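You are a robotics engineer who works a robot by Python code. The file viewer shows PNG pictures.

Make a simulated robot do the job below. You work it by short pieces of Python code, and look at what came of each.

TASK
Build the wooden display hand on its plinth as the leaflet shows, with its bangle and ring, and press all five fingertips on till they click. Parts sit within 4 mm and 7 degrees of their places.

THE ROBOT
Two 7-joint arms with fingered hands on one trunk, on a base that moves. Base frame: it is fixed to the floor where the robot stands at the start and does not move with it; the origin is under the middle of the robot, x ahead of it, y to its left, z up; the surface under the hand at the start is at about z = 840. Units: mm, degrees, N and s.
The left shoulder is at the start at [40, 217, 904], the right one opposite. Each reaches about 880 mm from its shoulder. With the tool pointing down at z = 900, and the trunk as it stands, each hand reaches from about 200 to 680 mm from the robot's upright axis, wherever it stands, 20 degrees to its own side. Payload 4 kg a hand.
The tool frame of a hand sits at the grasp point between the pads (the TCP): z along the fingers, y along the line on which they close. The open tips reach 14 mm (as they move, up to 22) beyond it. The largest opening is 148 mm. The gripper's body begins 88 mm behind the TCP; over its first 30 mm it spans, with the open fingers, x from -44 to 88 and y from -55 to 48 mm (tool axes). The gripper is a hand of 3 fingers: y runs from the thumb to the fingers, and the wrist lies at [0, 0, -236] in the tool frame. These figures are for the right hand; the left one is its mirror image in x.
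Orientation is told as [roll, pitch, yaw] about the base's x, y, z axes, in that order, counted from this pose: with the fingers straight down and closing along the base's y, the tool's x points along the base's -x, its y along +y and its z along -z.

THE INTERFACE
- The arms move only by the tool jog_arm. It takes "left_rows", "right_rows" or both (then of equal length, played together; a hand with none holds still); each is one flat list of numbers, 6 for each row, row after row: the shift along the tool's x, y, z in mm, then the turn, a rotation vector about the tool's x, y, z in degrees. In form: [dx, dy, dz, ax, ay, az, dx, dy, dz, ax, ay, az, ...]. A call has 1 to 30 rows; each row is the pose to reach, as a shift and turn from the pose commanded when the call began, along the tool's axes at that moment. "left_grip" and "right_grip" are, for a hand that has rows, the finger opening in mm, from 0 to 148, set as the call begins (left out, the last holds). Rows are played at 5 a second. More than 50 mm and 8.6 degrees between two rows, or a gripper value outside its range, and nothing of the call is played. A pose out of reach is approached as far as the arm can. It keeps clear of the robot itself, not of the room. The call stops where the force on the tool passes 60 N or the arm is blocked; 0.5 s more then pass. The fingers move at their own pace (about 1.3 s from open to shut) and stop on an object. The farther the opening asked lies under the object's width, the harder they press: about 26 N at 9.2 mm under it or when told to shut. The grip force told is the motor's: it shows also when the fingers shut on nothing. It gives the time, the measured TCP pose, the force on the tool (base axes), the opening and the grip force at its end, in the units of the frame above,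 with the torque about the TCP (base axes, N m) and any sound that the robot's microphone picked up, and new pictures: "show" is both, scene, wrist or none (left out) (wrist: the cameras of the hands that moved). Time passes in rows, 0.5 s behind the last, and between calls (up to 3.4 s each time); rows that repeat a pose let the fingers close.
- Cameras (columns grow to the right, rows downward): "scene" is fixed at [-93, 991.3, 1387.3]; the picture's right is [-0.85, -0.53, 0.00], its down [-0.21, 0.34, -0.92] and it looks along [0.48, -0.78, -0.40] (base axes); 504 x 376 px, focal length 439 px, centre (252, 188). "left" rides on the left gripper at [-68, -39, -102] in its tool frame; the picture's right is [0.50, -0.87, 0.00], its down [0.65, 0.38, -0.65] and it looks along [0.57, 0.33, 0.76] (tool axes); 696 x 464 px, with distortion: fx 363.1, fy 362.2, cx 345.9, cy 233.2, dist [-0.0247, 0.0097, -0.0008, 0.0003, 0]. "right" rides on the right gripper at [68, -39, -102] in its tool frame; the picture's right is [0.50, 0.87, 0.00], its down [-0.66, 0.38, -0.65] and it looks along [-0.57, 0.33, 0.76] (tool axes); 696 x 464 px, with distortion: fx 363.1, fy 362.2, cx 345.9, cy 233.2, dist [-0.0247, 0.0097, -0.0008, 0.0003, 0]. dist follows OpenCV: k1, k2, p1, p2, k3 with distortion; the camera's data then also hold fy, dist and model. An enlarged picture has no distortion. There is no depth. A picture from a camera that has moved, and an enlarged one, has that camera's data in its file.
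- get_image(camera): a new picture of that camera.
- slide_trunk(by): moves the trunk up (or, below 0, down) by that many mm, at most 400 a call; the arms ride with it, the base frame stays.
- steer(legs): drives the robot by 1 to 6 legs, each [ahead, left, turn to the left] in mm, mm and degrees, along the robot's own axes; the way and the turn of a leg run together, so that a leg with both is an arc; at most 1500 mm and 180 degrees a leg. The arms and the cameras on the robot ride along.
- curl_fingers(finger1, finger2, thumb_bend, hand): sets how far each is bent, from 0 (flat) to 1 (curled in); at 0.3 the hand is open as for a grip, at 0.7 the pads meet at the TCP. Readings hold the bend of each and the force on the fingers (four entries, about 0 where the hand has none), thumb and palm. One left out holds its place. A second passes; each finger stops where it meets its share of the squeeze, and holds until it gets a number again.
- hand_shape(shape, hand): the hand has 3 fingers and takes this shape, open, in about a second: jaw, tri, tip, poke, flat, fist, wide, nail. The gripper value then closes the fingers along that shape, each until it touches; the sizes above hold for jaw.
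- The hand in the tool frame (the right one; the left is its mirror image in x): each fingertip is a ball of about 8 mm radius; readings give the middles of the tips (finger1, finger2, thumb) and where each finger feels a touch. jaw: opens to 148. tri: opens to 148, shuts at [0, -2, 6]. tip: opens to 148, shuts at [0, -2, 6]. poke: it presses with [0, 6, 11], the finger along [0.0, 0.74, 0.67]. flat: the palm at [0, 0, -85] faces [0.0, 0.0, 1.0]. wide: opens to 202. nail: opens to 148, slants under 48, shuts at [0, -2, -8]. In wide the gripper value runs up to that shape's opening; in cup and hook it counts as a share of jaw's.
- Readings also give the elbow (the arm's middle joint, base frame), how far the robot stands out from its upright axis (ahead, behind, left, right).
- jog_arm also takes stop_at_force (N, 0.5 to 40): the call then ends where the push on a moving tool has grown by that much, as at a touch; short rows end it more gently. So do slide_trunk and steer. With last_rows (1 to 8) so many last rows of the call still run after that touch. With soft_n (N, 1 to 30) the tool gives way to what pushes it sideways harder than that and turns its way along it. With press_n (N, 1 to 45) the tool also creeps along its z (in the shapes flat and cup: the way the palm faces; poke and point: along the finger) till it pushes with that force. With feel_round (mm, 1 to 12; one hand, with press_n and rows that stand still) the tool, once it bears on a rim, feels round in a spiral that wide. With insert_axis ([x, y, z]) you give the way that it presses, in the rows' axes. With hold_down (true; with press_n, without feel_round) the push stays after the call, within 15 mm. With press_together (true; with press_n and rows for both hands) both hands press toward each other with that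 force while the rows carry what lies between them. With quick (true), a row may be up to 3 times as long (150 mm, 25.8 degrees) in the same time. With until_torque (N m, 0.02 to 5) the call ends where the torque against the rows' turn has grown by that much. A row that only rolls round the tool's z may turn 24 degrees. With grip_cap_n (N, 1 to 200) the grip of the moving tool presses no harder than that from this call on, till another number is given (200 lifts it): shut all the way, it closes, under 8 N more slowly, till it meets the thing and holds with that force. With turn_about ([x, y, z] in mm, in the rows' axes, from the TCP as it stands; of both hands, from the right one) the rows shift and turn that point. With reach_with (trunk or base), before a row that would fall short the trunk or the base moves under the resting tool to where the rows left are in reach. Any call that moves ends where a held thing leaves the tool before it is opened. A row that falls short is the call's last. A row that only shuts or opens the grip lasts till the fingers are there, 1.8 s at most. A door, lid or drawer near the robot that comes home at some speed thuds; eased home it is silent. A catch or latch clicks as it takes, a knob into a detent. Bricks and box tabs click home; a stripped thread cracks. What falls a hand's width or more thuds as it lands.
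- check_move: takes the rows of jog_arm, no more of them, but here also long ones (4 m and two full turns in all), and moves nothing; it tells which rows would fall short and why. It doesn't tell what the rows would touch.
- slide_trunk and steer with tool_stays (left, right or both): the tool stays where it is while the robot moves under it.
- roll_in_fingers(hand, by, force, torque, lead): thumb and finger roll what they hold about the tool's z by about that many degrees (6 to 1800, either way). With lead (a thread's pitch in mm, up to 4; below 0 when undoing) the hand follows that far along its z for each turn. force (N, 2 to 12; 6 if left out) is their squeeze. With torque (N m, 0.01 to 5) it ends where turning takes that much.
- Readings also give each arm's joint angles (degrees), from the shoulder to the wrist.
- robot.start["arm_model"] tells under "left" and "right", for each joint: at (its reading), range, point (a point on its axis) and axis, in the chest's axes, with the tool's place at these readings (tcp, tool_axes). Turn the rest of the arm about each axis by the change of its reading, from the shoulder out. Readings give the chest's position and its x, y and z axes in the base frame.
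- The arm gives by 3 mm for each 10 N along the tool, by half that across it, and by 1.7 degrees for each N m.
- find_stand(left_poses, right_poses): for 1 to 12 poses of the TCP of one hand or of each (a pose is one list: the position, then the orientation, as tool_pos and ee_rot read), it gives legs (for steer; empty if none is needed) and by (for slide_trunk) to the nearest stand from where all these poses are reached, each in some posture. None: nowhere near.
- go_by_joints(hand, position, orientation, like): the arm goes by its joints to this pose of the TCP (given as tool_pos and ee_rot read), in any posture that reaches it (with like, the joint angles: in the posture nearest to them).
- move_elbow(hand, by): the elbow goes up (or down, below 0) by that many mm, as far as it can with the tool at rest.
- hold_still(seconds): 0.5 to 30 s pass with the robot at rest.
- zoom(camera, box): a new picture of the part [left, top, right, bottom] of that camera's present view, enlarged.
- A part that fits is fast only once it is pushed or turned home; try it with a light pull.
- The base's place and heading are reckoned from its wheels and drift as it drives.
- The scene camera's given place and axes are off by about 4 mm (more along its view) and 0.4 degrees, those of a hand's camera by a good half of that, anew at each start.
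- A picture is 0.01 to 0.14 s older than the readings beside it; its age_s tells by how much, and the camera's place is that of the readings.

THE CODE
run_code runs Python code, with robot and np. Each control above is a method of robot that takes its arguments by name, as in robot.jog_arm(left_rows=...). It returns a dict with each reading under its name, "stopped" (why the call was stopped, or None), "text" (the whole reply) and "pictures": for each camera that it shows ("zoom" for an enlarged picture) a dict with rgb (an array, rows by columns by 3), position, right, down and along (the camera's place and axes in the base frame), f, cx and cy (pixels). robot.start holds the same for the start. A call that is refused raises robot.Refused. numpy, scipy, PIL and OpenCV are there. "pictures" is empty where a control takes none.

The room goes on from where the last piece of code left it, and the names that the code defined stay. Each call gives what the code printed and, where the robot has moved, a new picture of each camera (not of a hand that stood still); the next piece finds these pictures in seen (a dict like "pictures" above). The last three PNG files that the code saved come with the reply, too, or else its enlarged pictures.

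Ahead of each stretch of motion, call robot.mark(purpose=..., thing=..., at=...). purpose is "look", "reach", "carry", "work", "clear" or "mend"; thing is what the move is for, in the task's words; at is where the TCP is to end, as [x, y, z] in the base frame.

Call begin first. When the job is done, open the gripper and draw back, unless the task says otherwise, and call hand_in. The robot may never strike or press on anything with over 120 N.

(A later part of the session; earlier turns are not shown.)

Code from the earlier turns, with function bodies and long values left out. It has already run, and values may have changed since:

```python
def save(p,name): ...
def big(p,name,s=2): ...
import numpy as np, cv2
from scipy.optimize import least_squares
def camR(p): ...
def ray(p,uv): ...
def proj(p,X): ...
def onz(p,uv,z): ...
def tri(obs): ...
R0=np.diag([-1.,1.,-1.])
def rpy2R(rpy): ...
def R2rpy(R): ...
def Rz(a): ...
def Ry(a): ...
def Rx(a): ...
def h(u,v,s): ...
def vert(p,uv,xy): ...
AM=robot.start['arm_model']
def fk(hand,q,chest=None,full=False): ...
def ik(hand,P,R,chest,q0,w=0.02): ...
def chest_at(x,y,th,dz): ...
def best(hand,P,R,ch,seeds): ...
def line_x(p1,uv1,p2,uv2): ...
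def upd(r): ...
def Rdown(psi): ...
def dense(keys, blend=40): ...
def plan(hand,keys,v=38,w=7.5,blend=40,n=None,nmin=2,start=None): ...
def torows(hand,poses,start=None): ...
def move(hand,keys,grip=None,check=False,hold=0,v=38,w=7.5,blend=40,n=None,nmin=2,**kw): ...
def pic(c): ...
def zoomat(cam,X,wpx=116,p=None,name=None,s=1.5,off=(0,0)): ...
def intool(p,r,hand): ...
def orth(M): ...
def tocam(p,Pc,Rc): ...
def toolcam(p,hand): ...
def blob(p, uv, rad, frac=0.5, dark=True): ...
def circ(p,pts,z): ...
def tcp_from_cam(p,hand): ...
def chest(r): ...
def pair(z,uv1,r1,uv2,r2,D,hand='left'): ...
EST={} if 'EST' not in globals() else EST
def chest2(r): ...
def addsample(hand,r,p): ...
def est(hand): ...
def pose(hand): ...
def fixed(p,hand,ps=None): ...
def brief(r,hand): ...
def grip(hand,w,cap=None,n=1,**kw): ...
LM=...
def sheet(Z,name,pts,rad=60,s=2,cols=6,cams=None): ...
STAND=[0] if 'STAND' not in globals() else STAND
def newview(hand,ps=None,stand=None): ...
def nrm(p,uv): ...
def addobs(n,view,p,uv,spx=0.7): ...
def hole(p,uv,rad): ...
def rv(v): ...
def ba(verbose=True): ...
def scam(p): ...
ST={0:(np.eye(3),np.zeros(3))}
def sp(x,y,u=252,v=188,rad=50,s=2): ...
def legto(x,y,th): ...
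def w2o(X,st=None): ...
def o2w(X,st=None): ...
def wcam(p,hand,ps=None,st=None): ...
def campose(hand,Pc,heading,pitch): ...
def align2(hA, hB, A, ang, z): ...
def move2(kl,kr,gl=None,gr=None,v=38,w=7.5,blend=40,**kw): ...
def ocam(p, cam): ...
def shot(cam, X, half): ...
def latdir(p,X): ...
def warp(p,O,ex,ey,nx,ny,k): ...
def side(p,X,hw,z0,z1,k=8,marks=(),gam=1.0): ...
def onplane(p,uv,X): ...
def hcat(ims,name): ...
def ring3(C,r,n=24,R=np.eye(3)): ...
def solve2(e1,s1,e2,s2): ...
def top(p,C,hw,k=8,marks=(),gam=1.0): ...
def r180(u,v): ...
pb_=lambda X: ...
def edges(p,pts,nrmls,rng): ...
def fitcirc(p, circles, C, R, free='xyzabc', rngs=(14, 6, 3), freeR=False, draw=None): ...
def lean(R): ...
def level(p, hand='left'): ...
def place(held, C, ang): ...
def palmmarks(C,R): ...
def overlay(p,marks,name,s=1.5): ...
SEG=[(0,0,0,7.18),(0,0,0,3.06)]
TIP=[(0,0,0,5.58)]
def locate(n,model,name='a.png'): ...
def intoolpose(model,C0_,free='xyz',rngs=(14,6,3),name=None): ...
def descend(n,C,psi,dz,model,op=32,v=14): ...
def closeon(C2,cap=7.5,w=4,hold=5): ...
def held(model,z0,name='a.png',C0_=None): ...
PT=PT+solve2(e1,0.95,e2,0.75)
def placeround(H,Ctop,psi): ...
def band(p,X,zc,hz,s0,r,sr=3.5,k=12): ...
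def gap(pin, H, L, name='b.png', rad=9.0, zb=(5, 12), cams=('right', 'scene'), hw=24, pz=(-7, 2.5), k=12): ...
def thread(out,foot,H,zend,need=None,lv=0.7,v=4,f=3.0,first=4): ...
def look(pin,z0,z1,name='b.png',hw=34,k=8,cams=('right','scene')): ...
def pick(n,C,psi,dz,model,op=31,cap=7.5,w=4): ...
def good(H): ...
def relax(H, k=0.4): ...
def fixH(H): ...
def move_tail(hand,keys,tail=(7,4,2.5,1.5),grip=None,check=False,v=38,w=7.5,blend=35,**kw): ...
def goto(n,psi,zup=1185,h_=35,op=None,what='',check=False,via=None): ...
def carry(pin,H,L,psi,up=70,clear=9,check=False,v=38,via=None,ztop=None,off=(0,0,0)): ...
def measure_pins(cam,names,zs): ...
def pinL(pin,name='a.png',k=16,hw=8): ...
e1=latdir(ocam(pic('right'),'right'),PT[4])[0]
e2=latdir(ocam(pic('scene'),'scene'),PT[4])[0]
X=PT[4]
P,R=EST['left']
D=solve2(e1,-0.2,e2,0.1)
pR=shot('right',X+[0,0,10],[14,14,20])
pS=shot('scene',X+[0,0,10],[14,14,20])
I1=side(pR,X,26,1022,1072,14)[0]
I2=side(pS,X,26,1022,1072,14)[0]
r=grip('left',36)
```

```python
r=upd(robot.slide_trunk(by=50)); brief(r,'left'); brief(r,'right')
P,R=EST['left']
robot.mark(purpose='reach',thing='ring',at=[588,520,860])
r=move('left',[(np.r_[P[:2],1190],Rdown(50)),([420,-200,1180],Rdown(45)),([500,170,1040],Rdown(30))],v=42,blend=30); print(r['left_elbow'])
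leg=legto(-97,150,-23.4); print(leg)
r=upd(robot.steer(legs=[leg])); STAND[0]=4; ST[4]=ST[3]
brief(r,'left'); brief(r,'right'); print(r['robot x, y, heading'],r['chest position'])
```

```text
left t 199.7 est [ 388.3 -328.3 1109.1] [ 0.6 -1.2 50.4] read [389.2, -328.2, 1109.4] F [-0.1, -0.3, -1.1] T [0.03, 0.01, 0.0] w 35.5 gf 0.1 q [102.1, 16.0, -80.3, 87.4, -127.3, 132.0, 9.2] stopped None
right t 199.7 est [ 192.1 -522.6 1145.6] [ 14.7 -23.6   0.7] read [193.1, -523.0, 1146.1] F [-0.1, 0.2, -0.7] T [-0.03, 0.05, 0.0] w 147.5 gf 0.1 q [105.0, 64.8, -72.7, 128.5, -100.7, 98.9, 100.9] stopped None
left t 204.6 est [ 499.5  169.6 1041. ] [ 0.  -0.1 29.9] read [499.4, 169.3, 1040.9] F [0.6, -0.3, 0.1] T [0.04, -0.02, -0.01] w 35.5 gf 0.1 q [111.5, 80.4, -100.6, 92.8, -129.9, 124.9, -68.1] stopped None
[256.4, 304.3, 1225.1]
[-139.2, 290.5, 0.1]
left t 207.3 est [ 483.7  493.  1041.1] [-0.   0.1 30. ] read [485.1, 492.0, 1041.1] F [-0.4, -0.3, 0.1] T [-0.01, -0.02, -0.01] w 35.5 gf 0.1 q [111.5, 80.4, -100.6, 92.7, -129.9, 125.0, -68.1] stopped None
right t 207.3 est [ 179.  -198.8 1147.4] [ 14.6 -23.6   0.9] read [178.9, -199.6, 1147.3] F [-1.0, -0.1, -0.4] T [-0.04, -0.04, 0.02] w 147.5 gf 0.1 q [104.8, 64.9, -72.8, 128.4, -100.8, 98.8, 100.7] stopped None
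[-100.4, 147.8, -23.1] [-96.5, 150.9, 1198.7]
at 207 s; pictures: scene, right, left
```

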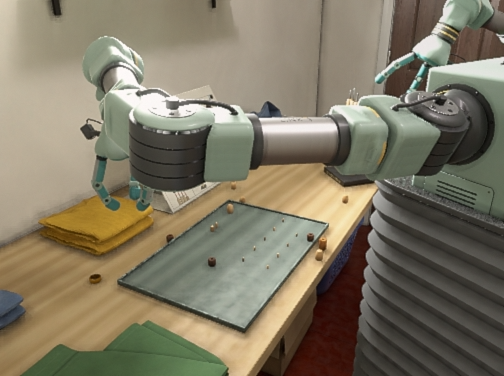

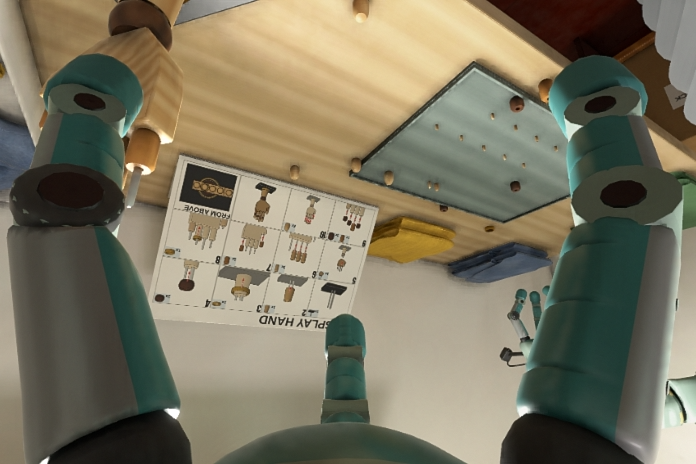

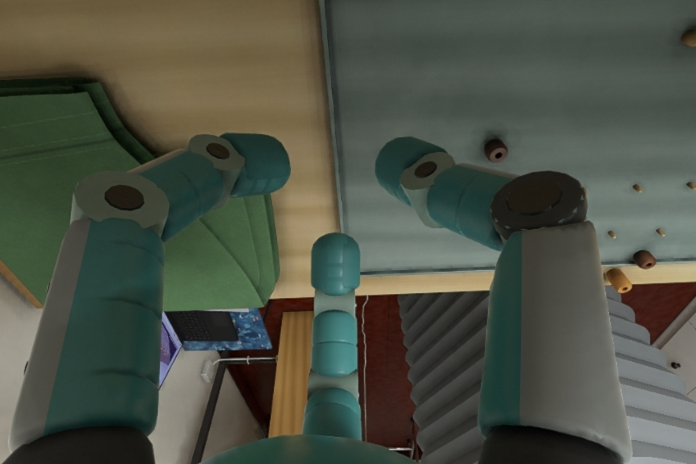

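```python
def autoobs(cam,names,name=None,hw=16):
    v=newview(cam); ims=[]
    for n in names:
        model=TIP if n[0]=='T' else SEG; g=w2o(LM[n]); p=shot(cam,g,[10,10,5])
        I,im=top(p,g,hw,8); gr=cv2.GaussianBlur(im.astype(np.float32),(0,0),1.2)
        gm=np.sqrt((cv2.Sobel(gr,cv2.CV_32F,1,0)**2+cv2.Sobel(gr,cv2.CV_32F,0,1)**2).sum(2)); gm=np.minimum(gm,np.percentile(gm,96))
        K=np.zeros((141,141),np.float32)
        for c in model: cv2.circle(K,(70,70),int(round(c[3]*8)),1,2)
        sc=cv2.matchTemplate(gm,K,cv2.TM_CCORR); y,x=np.unravel_index(np.argmax(sc),sc.shape)
        c0=g+[(hw*8-(y+70))/8,(hw*8-(x+70))/8,0]
        C,_,rd,e=fitcirc(p,model,c0,np.eye(3),free='xy',rngs=(5,3))
        print(cam,n,(C-g).round(2),round(e,2)); ims.append(top(p,g,hw,6,marks=ring3(C,model[0][3]))[0])
        if e<0.5: addobs(n,v,p,proj(p,C)[0]-0.5,1.0)
    if name: hcat(ims,name)
autoobs('left',['DB','DC','M2'],'a.png'); autoobs('right',['T5','T2','DC'],'b.png')
x=ba()
g=w2o(LM['ring']); print(g)
r=upd(robot.hand_shape(shape='nail',hand='left')); brief(r,'left'); print(r['left_fingertips'])
robot.mark(purpose='reach',thing='ring',at=[float(g[0]),float(g[1]),850])
r=move_tail('left',[(g+[-15,-3,110],Rdown(30)),(g+[0,0,45],Rdown(30))],tail=(7,4,2),grip=36); print(r['left_fingertips'],r['left_bend'])
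sL=shot('left',g,[16,16,6]); big(sL,'c.png',1.5)
```

```text
left DB [-2.15  1.87  0.  ] 0.14
left DC [-2.09  1.9   0.  ] 0.14
left M2 [-2.14  1.8   0.  ] 0.13
right T5 [-0.43  1.78  0.  ] 0.09
right T2 [-0.53  2.95  0.  ] 0.13
right DC [-0.87  2.12  0.  ] 0.11
scene [-0.13 -0.55  7.11 -0.1  -0.12  0.11] left [ 2.14 -3.79 -1.18 -0.1   0.1  -0.24] right [ 1.73 -0.34 -2.12  0.13  0.16 -0.08]
{'table': 839.72, 'tray': 6.12, 'long': 38.42, 'med': 27.34, 'dark': 17.34, 'tip': 23.42, 'fore': 70.42, 'peg': 9.32} {1: array([-0.66, -3.27, -0.25]), 2: array([-0.25, -4.94, -0.33]), 3: array([-0.68, -5.19, -0.3 ]), 4: array([ 0.03, -7.08, -0.42])}
rms 0.36 bad []
[585.668 522.929 849.174]
left t 208.2 est [ 483.8  490.7 1041.3] [ 0.  0. 30.] read [484.5, 491.1, 1042.7] F [0.7, 0.3, 0.0] T [0.0, 0.0, -0.03] w 140.8 gf 0.1 q [111.5, 80.4, -100.6, 92.7, -129.9, 125.0, -68.1] stopped None
[[-70.2, 40.2, 7.0], [69.3, 40.3, 7.0], [-0.1, -81.5, 6.8]]
left t 210.9 est [585.4 523.  894.5] [-0.   0.  29.9] read [586.3, 522.8, 895.1] F [-0.1, 0.3, -0.3] T [-0.01, 0.01, 0.05] w 36.7 gf 0.0 q [86.0, 66.1, -98.0, 57.1, -113.5, 94.7, -74.5] stopped None
   aim [585.7 522.9 894.2] off [-0.3  0.1  0.3] elbow [310.5, 558.1, 1184.6]
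[[-21.8, 13.3, -7.5], [22.5, 13.4, -8.0], [0.9, -27.7, -8.6]] [0.65, 0.65, 0.52]
at 211 s; pictures: scene, left, a.png, b.png, c.png
```

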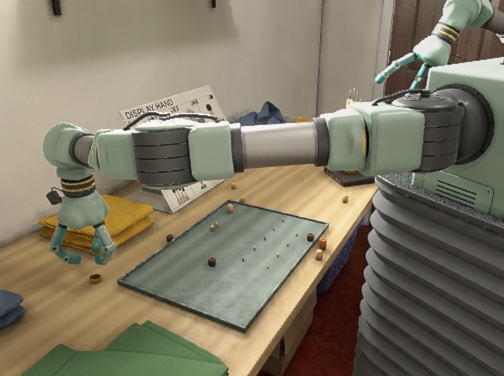

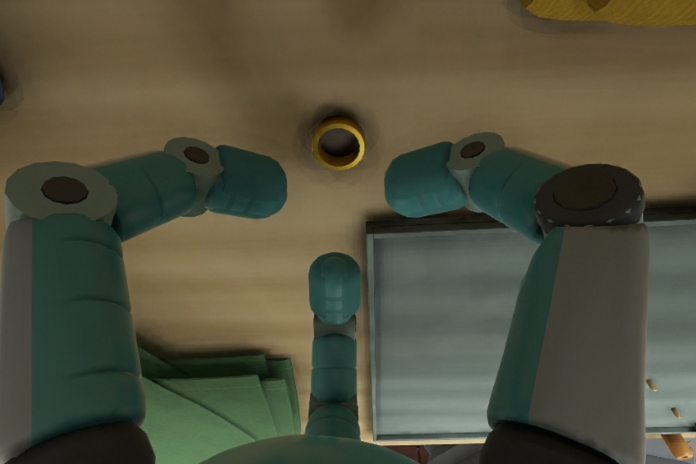

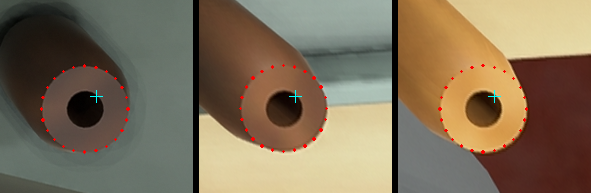

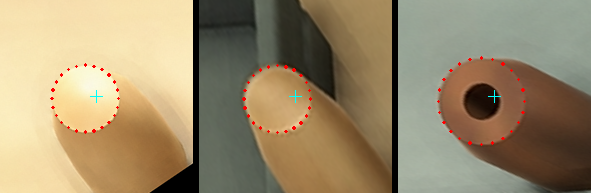

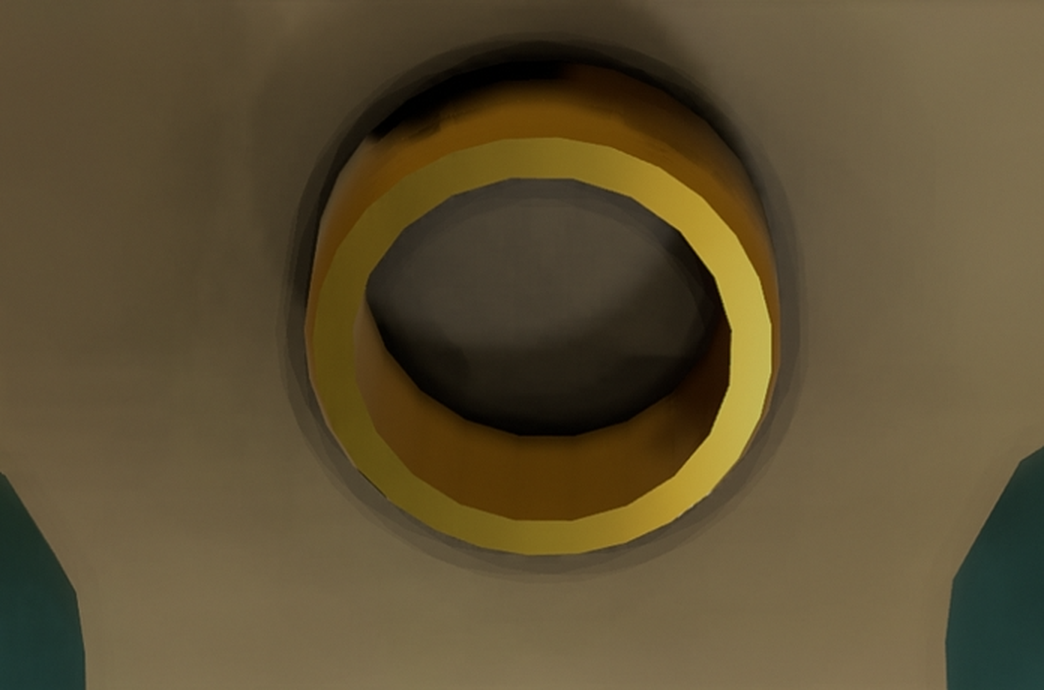

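```python
c0=onz(sL,h(543,348,1.5),849)
C,_,rd,e=fitcirc(sL,[(0,0,0,11.8),(0,0,0,9.7)],c0,np.eye(3),free='xy',freeR=True,rngs=(8,4,3)); print(C,rd,e)
RING=[(0,0,0,rd[0]),(0,0,0,rd[1])]
# height from the far inner foot
o,d=ray(sL,h(548,436,1.5)); t=least_squares(lambda t:np.linalg.norm((o+t[0]*d-C)[:2])-rd[1],[180]).x[0]; print('foot',o+t*d)
P,R=EST['left']; pS=shot('scene',P+[0,0,-5],[50,50,45]); side(pS,P,65,825,960,7)[0].save('a.png')
print('tray corner',onz(ocam(pic('left'),'left'),(367,222),852))
```

```text
[585.671 522.236 849.   ] [11.636  9.591] 0.16363499099611756
foot [576.08  522.207 839.915]
tray corner [545.122 507.889 852.   ]
at 211 s; pictures: a.png
```

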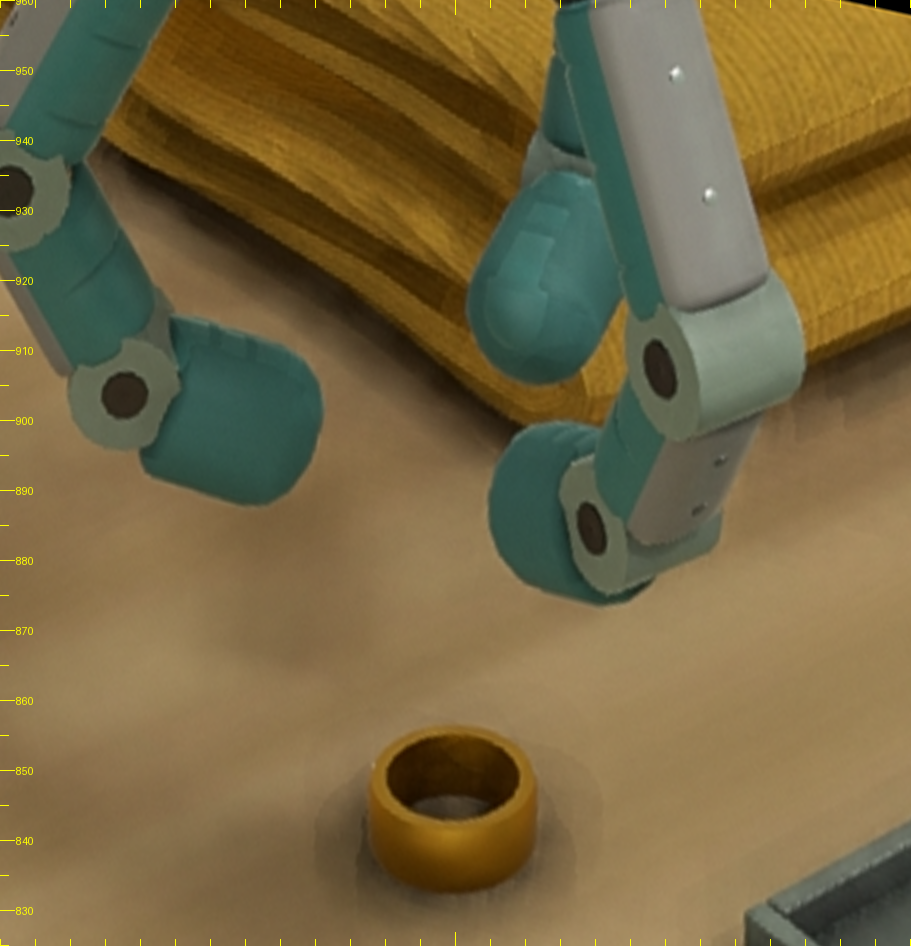

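```python
Rr=Rdown(10); o=Rz(10)@np.array([0,-0.7,0])
r=move('left',[(np.r_[(C-o)[:2],862],Rr),(np.r_[(C-o)[:2],844.5],Rr)],v=10,w=6,blend=5,grip=35,stop_at_force=3)
P,R=EST['left']; sL=shot('left',C,[16,16,6])
C2,_,rd,e=fitcirc(sL,RING,C,np.eye(3),free='xy',rngs=(30,12,4),draw='b.png'); print(C2,C2-o-P,e,r['left_fingertips'])
pS=shot('scene',P+[0,0,10],[45,45,25]); side(pS,P,60,810,890,8)[0].save('a.png')
```

```text
left t 213.6 est [586.  524.6 845.2] [ 0.1  0.2 10.2] read [587.0, 524.8, 844.9] F [0.7, -0.1, -0.3] T [-0.01, 0.02, 0.01] w 36.0 gf 0.1 q [79.2, 63.7, -97.6, 52.8, -108.8, 87.2, -93.5] stopped None
[585.481 523.39  849.   ] [-0.644 -0.569  3.783] 0.2483205757824415 [[-21.8, 13.3, -7.5], [22.5, 13.4, -8.0], [0.1, -26.2, -8.4]]
at 214 s; pictures: scene, left, b.png, a.png
```

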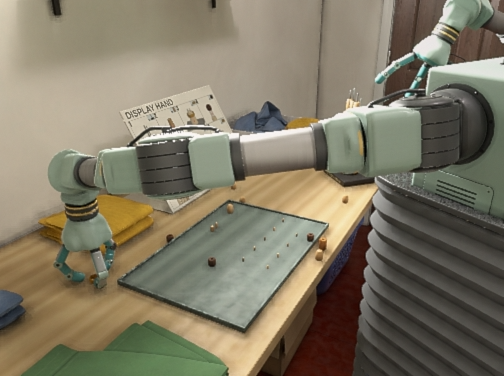

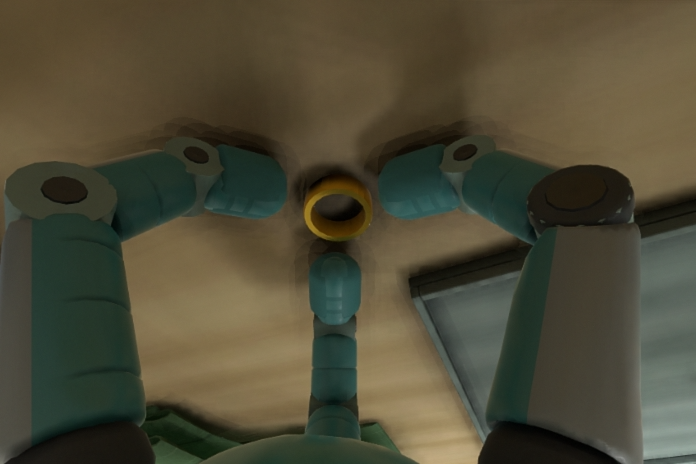

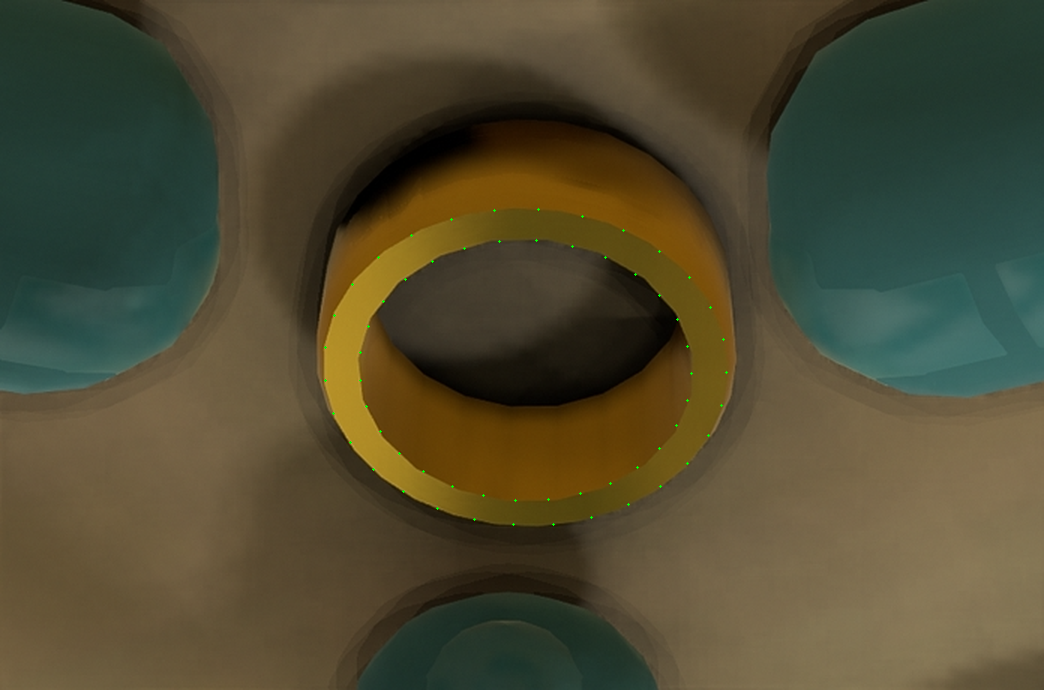

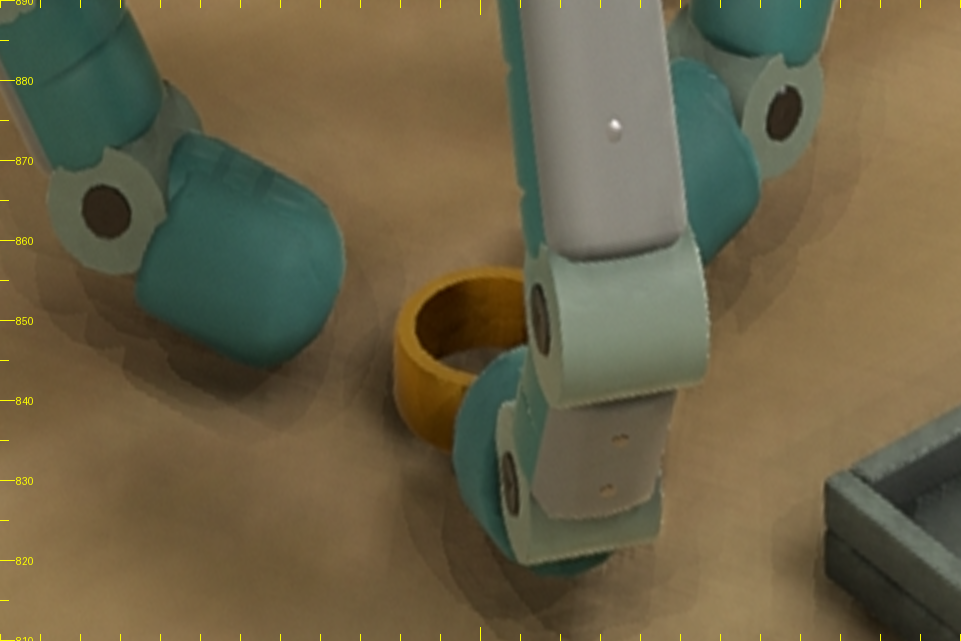

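```python
P,R=EST['left']; d=(C2-o-P)*[1,1,0]
r=move('left',[(P+0.8*d,R)],n=1,hold=5,press_n=3)
r=upd(robot.jog_arm(left_rows=[0.]*6*6,left_grip=0,grip_cap_n=5,press_n=3)); brief(r,'left'); print(r['left_fingertips'],r['left_finger forces'])
P,R=EST['left']; sL=shot('left',C,[16,16,6]); big(sL,'b.png',1.5)
pS=shot('scene',P+[0,0,10],[45,45,25]); side(pS,P,60,810,890,8)[0].save('a.png')
```

```text
left t 215.1 est [585.9 523.7 839.9] [ 0.1  0.1 10.2] read [586.4, 523.7, 839.7] F [1.5, 0.8, 1.4] T [0.0, -0.02, -0.01] w 36.1 gf 0.1 q [78.4, 63.5, -97.3, 52.6, -108.5, 86.4, -93.1] stopped None
left t 216.7 est [585.7 523.2 838.5] [ 0.1  0.1 10.2] read [585.8, 522.6, 838.2] F [0.7, 0.5, 1.5] T [-0.01, -0.01, -0.01] w 23.3 gf 4.8 q [78.2, 63.3, -97.3, 52.4, -108.4, 86.2, -93.1] stopped None
[[-16.3, 8.7, -8.8], [15.0, 9.6, -9.1], [0.2, -19.0, -9.0]] [3.9, 4.1, 0.0, 0.1, 4.2, 0.0]
at 217 s; pictures: scene, left, b.png, a.png
```

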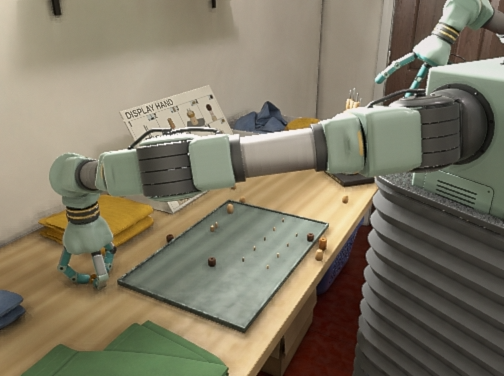

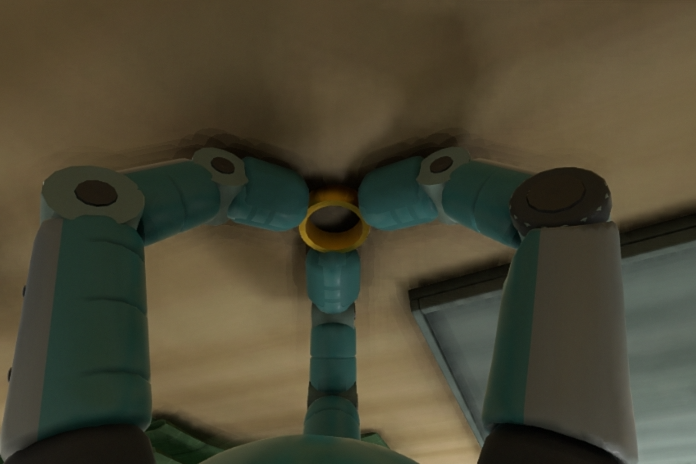

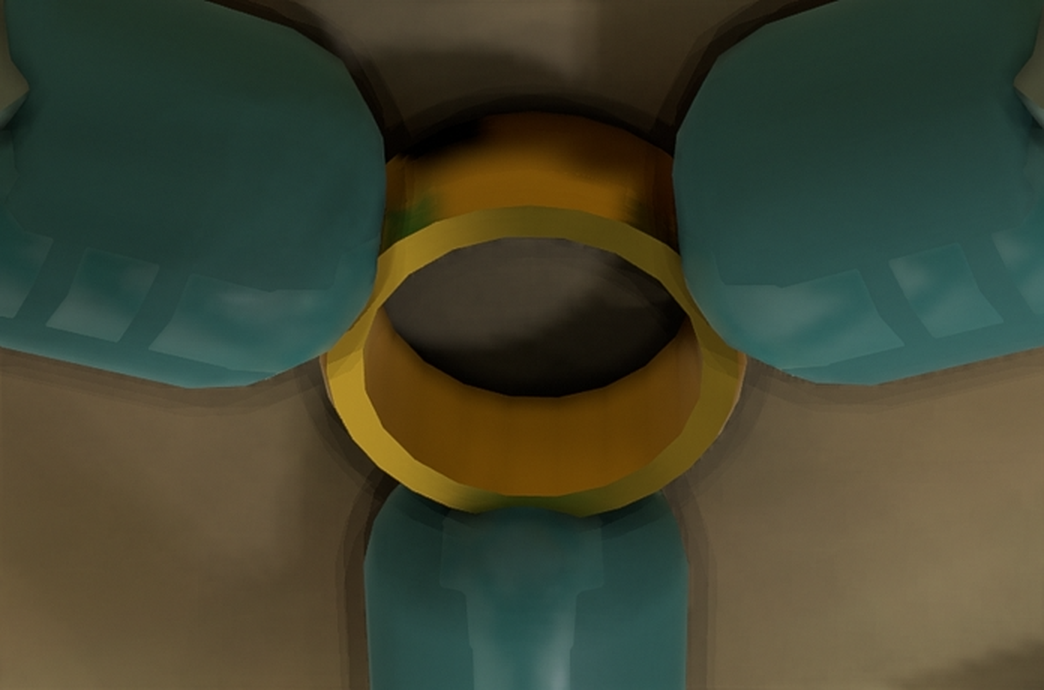

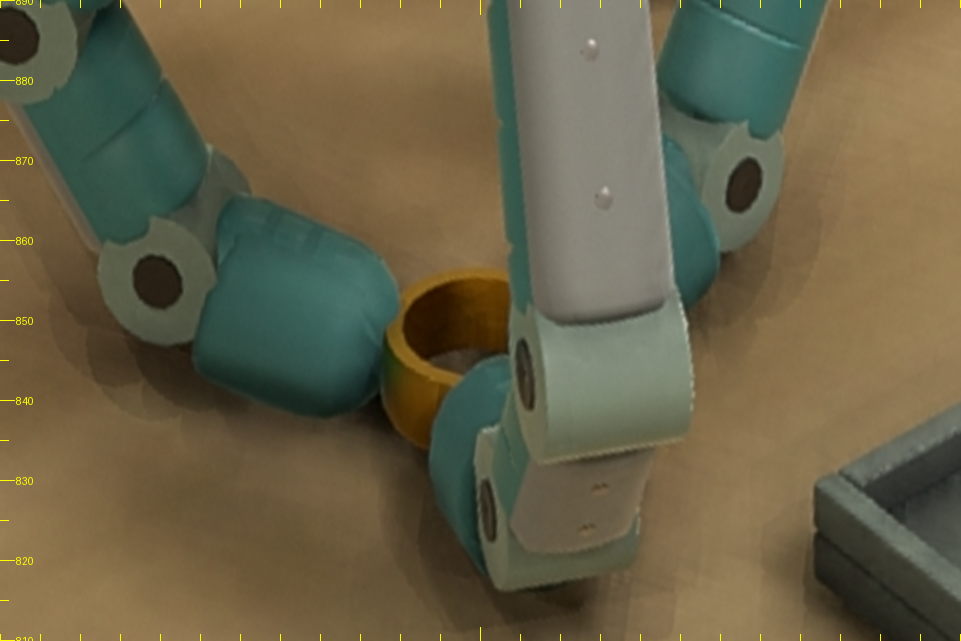

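```python
robot.mark(purpose='carry',thing='ring',at=[float(PT[1][0]),float(PT[1][1]),1105])
r=upd(robot.jog_arm(left_rows=sum([[0,0,-8.*(i+1),0,0,0] for i in range(4)],[]))); brief(r,'left'); print(r['left_fingertips'],r['left_finger forces'])
def heldring(C0_,name='a.png'):
    P,R=EST['left']; sL=shot('left',P+R@R0.T@np.array(C0_),[16,16,6]); lz=level(sL)
    C,Rc,rd,e=fitcirc(lz,RING,C0_,np.eye(3),free='xyzab',rngs=(16,8,3),draw=name); print('ring top',C.round(2),'lean',lean(Rc),round(e,2)); return C,Rc
Hr=heldring([0,-0.3,10.5])
```

```text
left t 217.9 est [584.9 522.9 869.6] [ 0.1  0.2 10.2] read [585.2, 522.6, 870.2] F [0.5, 0.0, -0.2] T [0.01, -0.03, -0.03] w 22.0 gf 4.9 q [82.8, 65.1, -98.3, 55.8, -111.1, 90.7, -93.1] stopped None
[[-16.3, 8.7, -8.8], [15.9, 8.9, -8.2], [0.2, -19.0, -9.0]] [2.7, 3.1, 0.0, 0.1, 3.2, 0.0]
ring top [ 0.16 -0.58 10.31] lean [-0.65  0.5 ] 0.19
at 218 s; pictures: scene, left, a.png
```

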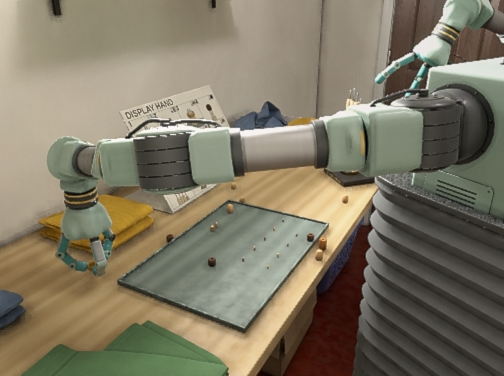

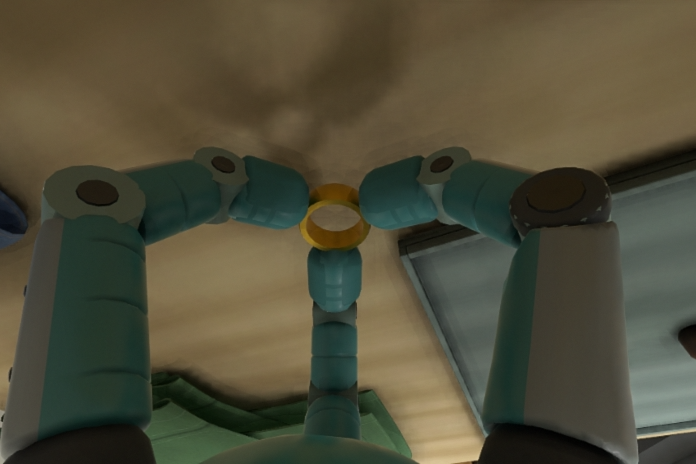

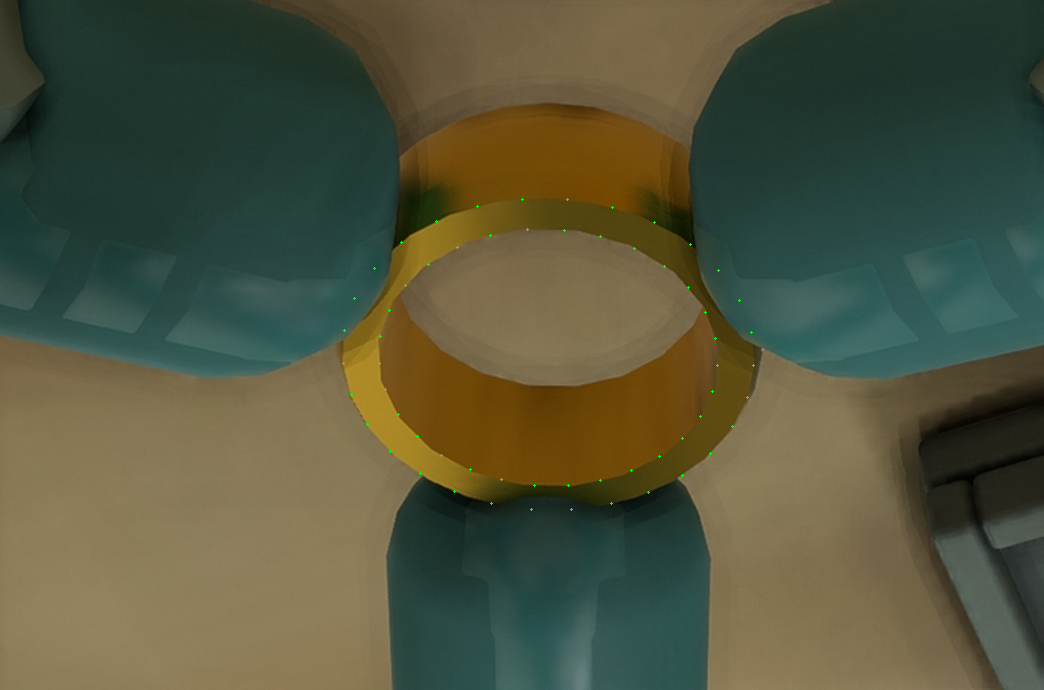

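```python
P,R=EST['left']
r=move('left',[(P+[0,0,40],R),([490,470,1030],Rdown(0))],v=32,blend=25); print(r['left_finger forces'])
Hr=heldring(Hr[0])
leg=legto(-107,-170,-23.4); print(leg)
if abs(Hr[0][2]-10.3)<1.2:
    r=upd(robot.steer(legs=[leg])); STAND[0]=5; ST[5]=ST[3]
    brief(r,'left'); brief(r,'right'); print(r['robot x, y, heading'],r['chest position'],r['left_finger forces'])
    Hr=heldring(Hr[0])
```

```text
left t 220.3 est [ 491.7  471.  1028.4] [-0.  -0.4 -0. ] read [491.7, 470.5, 1028.8] F [0.9, 0.0, -0.5] T [-0.05, -0.01, -0.01] w 22.0 gf 4.8 q [108.0, 78.4, -99.4, 93.4, -127.5, 120.6, -93.0] stopped None
[3.3, 3.8, 0.0, 0.0, 3.6, 0.0]
ring top [ 0.39 -0.86 10.65] lean [ 0.35 -0.43] 0.15
[119.3, -294.5, -0.3]
left t 223.3 est [ 486.6  153.9 1028.5] [-0.1 -0.3 -0.4] read [486.4, 152.5, 1028.2] F [-0.3, -0.6, 0.4] T [-0.02, 0.0, 0.01] w 22.0 gf 5.0 q [108.0, 78.4, -99.5, 93.3, -127.5, 120.7, -93.1] stopped None
right t 223.3 est [ 168.9 -514.5 1147.1] [ 14.6 -23.6   0.4] read [167.8, -515.6, 1146.8] F [-0.3, -0.7, 0.1] T [-0.03, -0.03, -0.04] w 147.5 gf 0.2 q [104.8, 64.9, -72.8, 128.4, -100.7, 98.8, 100.7] stopped None
[-108.3, -164.6, -23.5] [-103.0, -163.2, 1198.8] [3.1, 3.8, 0.0, 0.0, 3.6, 0.0]
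ring top [ 0.39 -0.86 10.64] lean [ 0.44 -0.37] 0.18
at 223 s; pictures: scene, right, left, a.png
```

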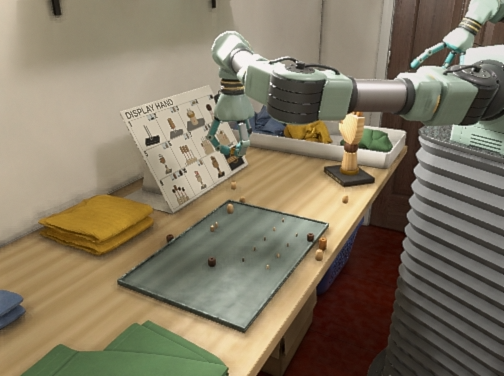

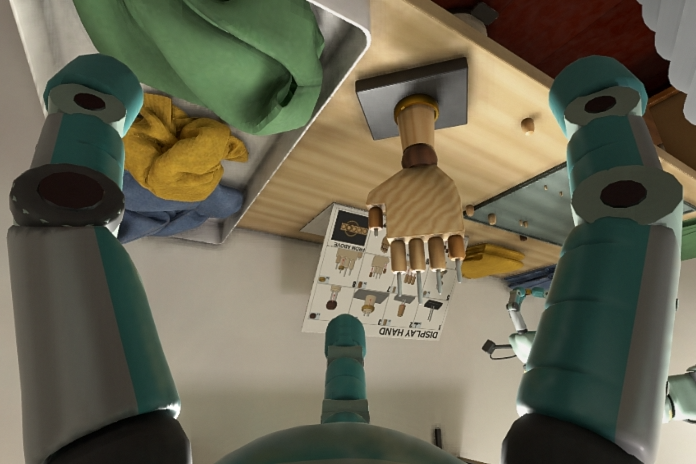

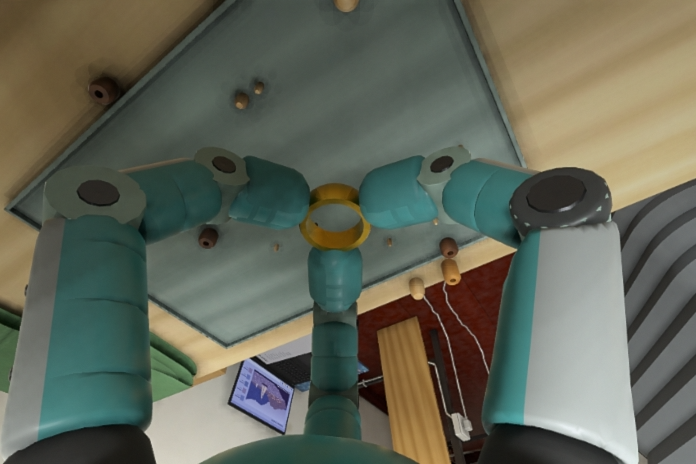

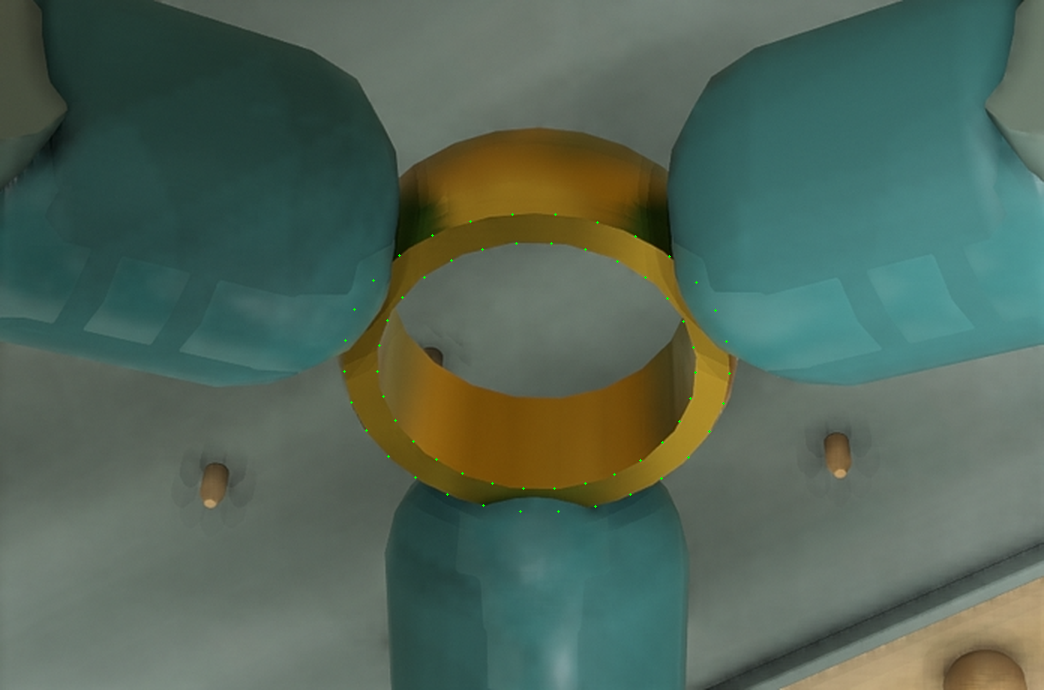

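```python
PTw=np.array([o2w(X,3) for X in PT])
autoobs('left',['DB','DC','M2','T4','DA']); autoobs('right',['T5'])
x=ba()
PT=np.array([w2o(X) for X in PTw])
def remeasure(names=('little','ring','middle','index'),dz=-6):
    a=measure_pins('right',list(names),[dz]*len(names)); b=measure_pins('scene',list(names),[dz]*len(names)); print(a,b); return a,b
a,b=remeasure(); print(measure_pins('right',['thumb'],[-5]))
look('middle',1020,1135,k=7,hw=55)
```

```text
left DB [0.55 2.62 0.  ] 0.14
left DC [0.86 2.68 0.  ] 0.11
left M2 [0.87 2.78 0.  ] 0.09
left T4 [0.84 2.73 0.  ] 0.07
left DA [0.59 3.33 0.  ] 0.12
right T5 [1.27 4.36 0.  ] 0.06
scene [-0.06 -0.69  6.94 -0.1  -0.12  0.1 ] left [ 2.13 -3.8  -1.21 -0.12  0.1  -0.23] right [ 1.82 -0.26 -2.19  0.14  0.15 -0.09]
{'table': 839.76, 'tray': 6.06, 'long': 38.41, 'med': 27.39, 'dark': 17.4, 'tip': 23.44, 'fore': 70.47, 'peg': 9.4} {1: array([-0.66, -3.23, -0.24]), 2: array([-0.2 , -4.89, -0.32]), 3: array([-0.66, -5.12, -0.29]), 4: array([ 0.07, -7.06, -0.41]), 5: array([-1.58, -8.22, -0.33])}
rms 0.36 bad []
{'little': np.float64(-0.06), 'ring': np.float64(-0.04), 'middle': np.float64(0.08), 'index': np.float64(0.2)} {'little': np.float64(-3.0), 'ring': np.float64(1.58), 'middle': np.float64(-3.0), 'index': np.float64(0.18)}
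{'thumb': np.float64(-0.04)}
at 223 s; pictures: b.png
```

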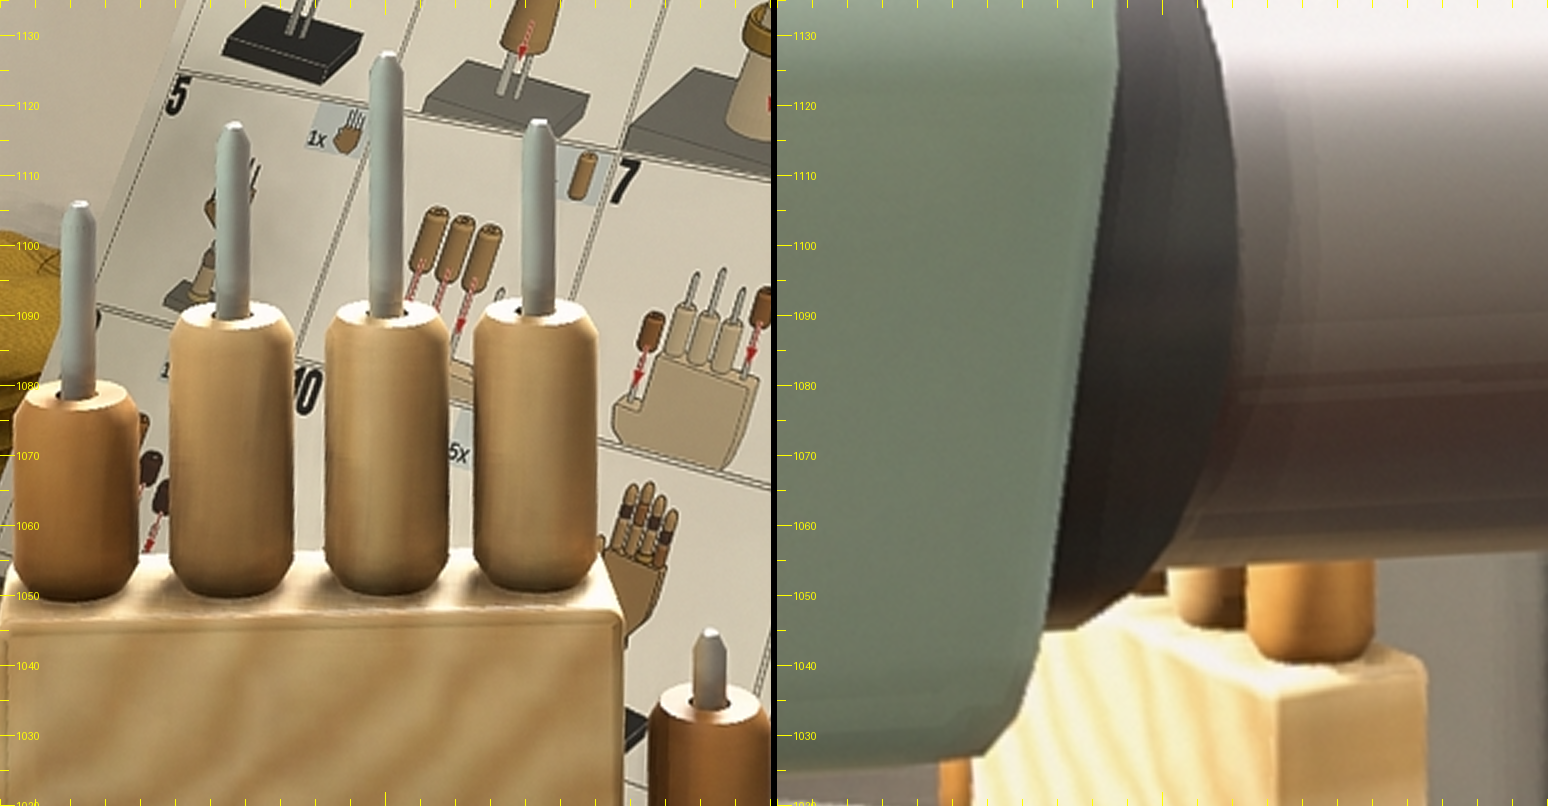

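```python
Hr2=(Hr[0]-[0,0,1.2],Hr[1])
robot.mark(purpose='carry',thing='ring',at=[float(PT[1][0]),float(PT[1][1]),1108])
r=carry('ring',Hr2,9,-10,up=20,clear=6,v=32)
Hr=heldring(Hr[0])
X=PT[1]; pR=shot('right',X+[0,0,-3],[18,18,25]); pS=shot('scene',X+[0,0,-3],[18,18,25])
P,R=EST['left']; Ct=P+R@R0.T@Hr[0]-[0,0,1.2]; mk=list(ring3(Ct,11.64))+list(ring3(Ct-[0,0,9],11.64))
I1=side(pR,X,28,1082,1142,12,mk)[0]; I2=side(pS,X,28,1082,1142,12,mk)[0]; hcat([I1,I2],'b.png')
pL=shot('left',X+[0,0,-12],[14,14,20]); overlay(pL,[X,X-[0,0,27]]+list(ring3(X-[0,0,27],7.18)),'c.png'); print(Ct-X)
```

```text
left t 229.1 est [ 337.6 -278.5 1120.6] [-0.3 -0.4 -9.9] read [337.7, -277.6, 1120.6] F [-0.2, -0.4, 0.4] T [0.0, -0.01, 0.0] w 21.8 gf 5.0 q [104.0, 23.7, -79.8, 101.4, -120.4, 128.2, -41.5] stopped None
   aim [ 336.7 -277.1 1121.6] off [ 0.9 -1.4 -0.9] elbow [370.9, -5.4, 1290.9]
    [3.2, 3.1, 0.1, 0.0, 3.2, 0.0]
ring top [ 0.01 -0.89 10.48] lean [-0.7   0.25] 0.25
[ 0.522 -1.405 13.902]
at 229 s; pictures: scene, left, a.png, b.png, c.png
```

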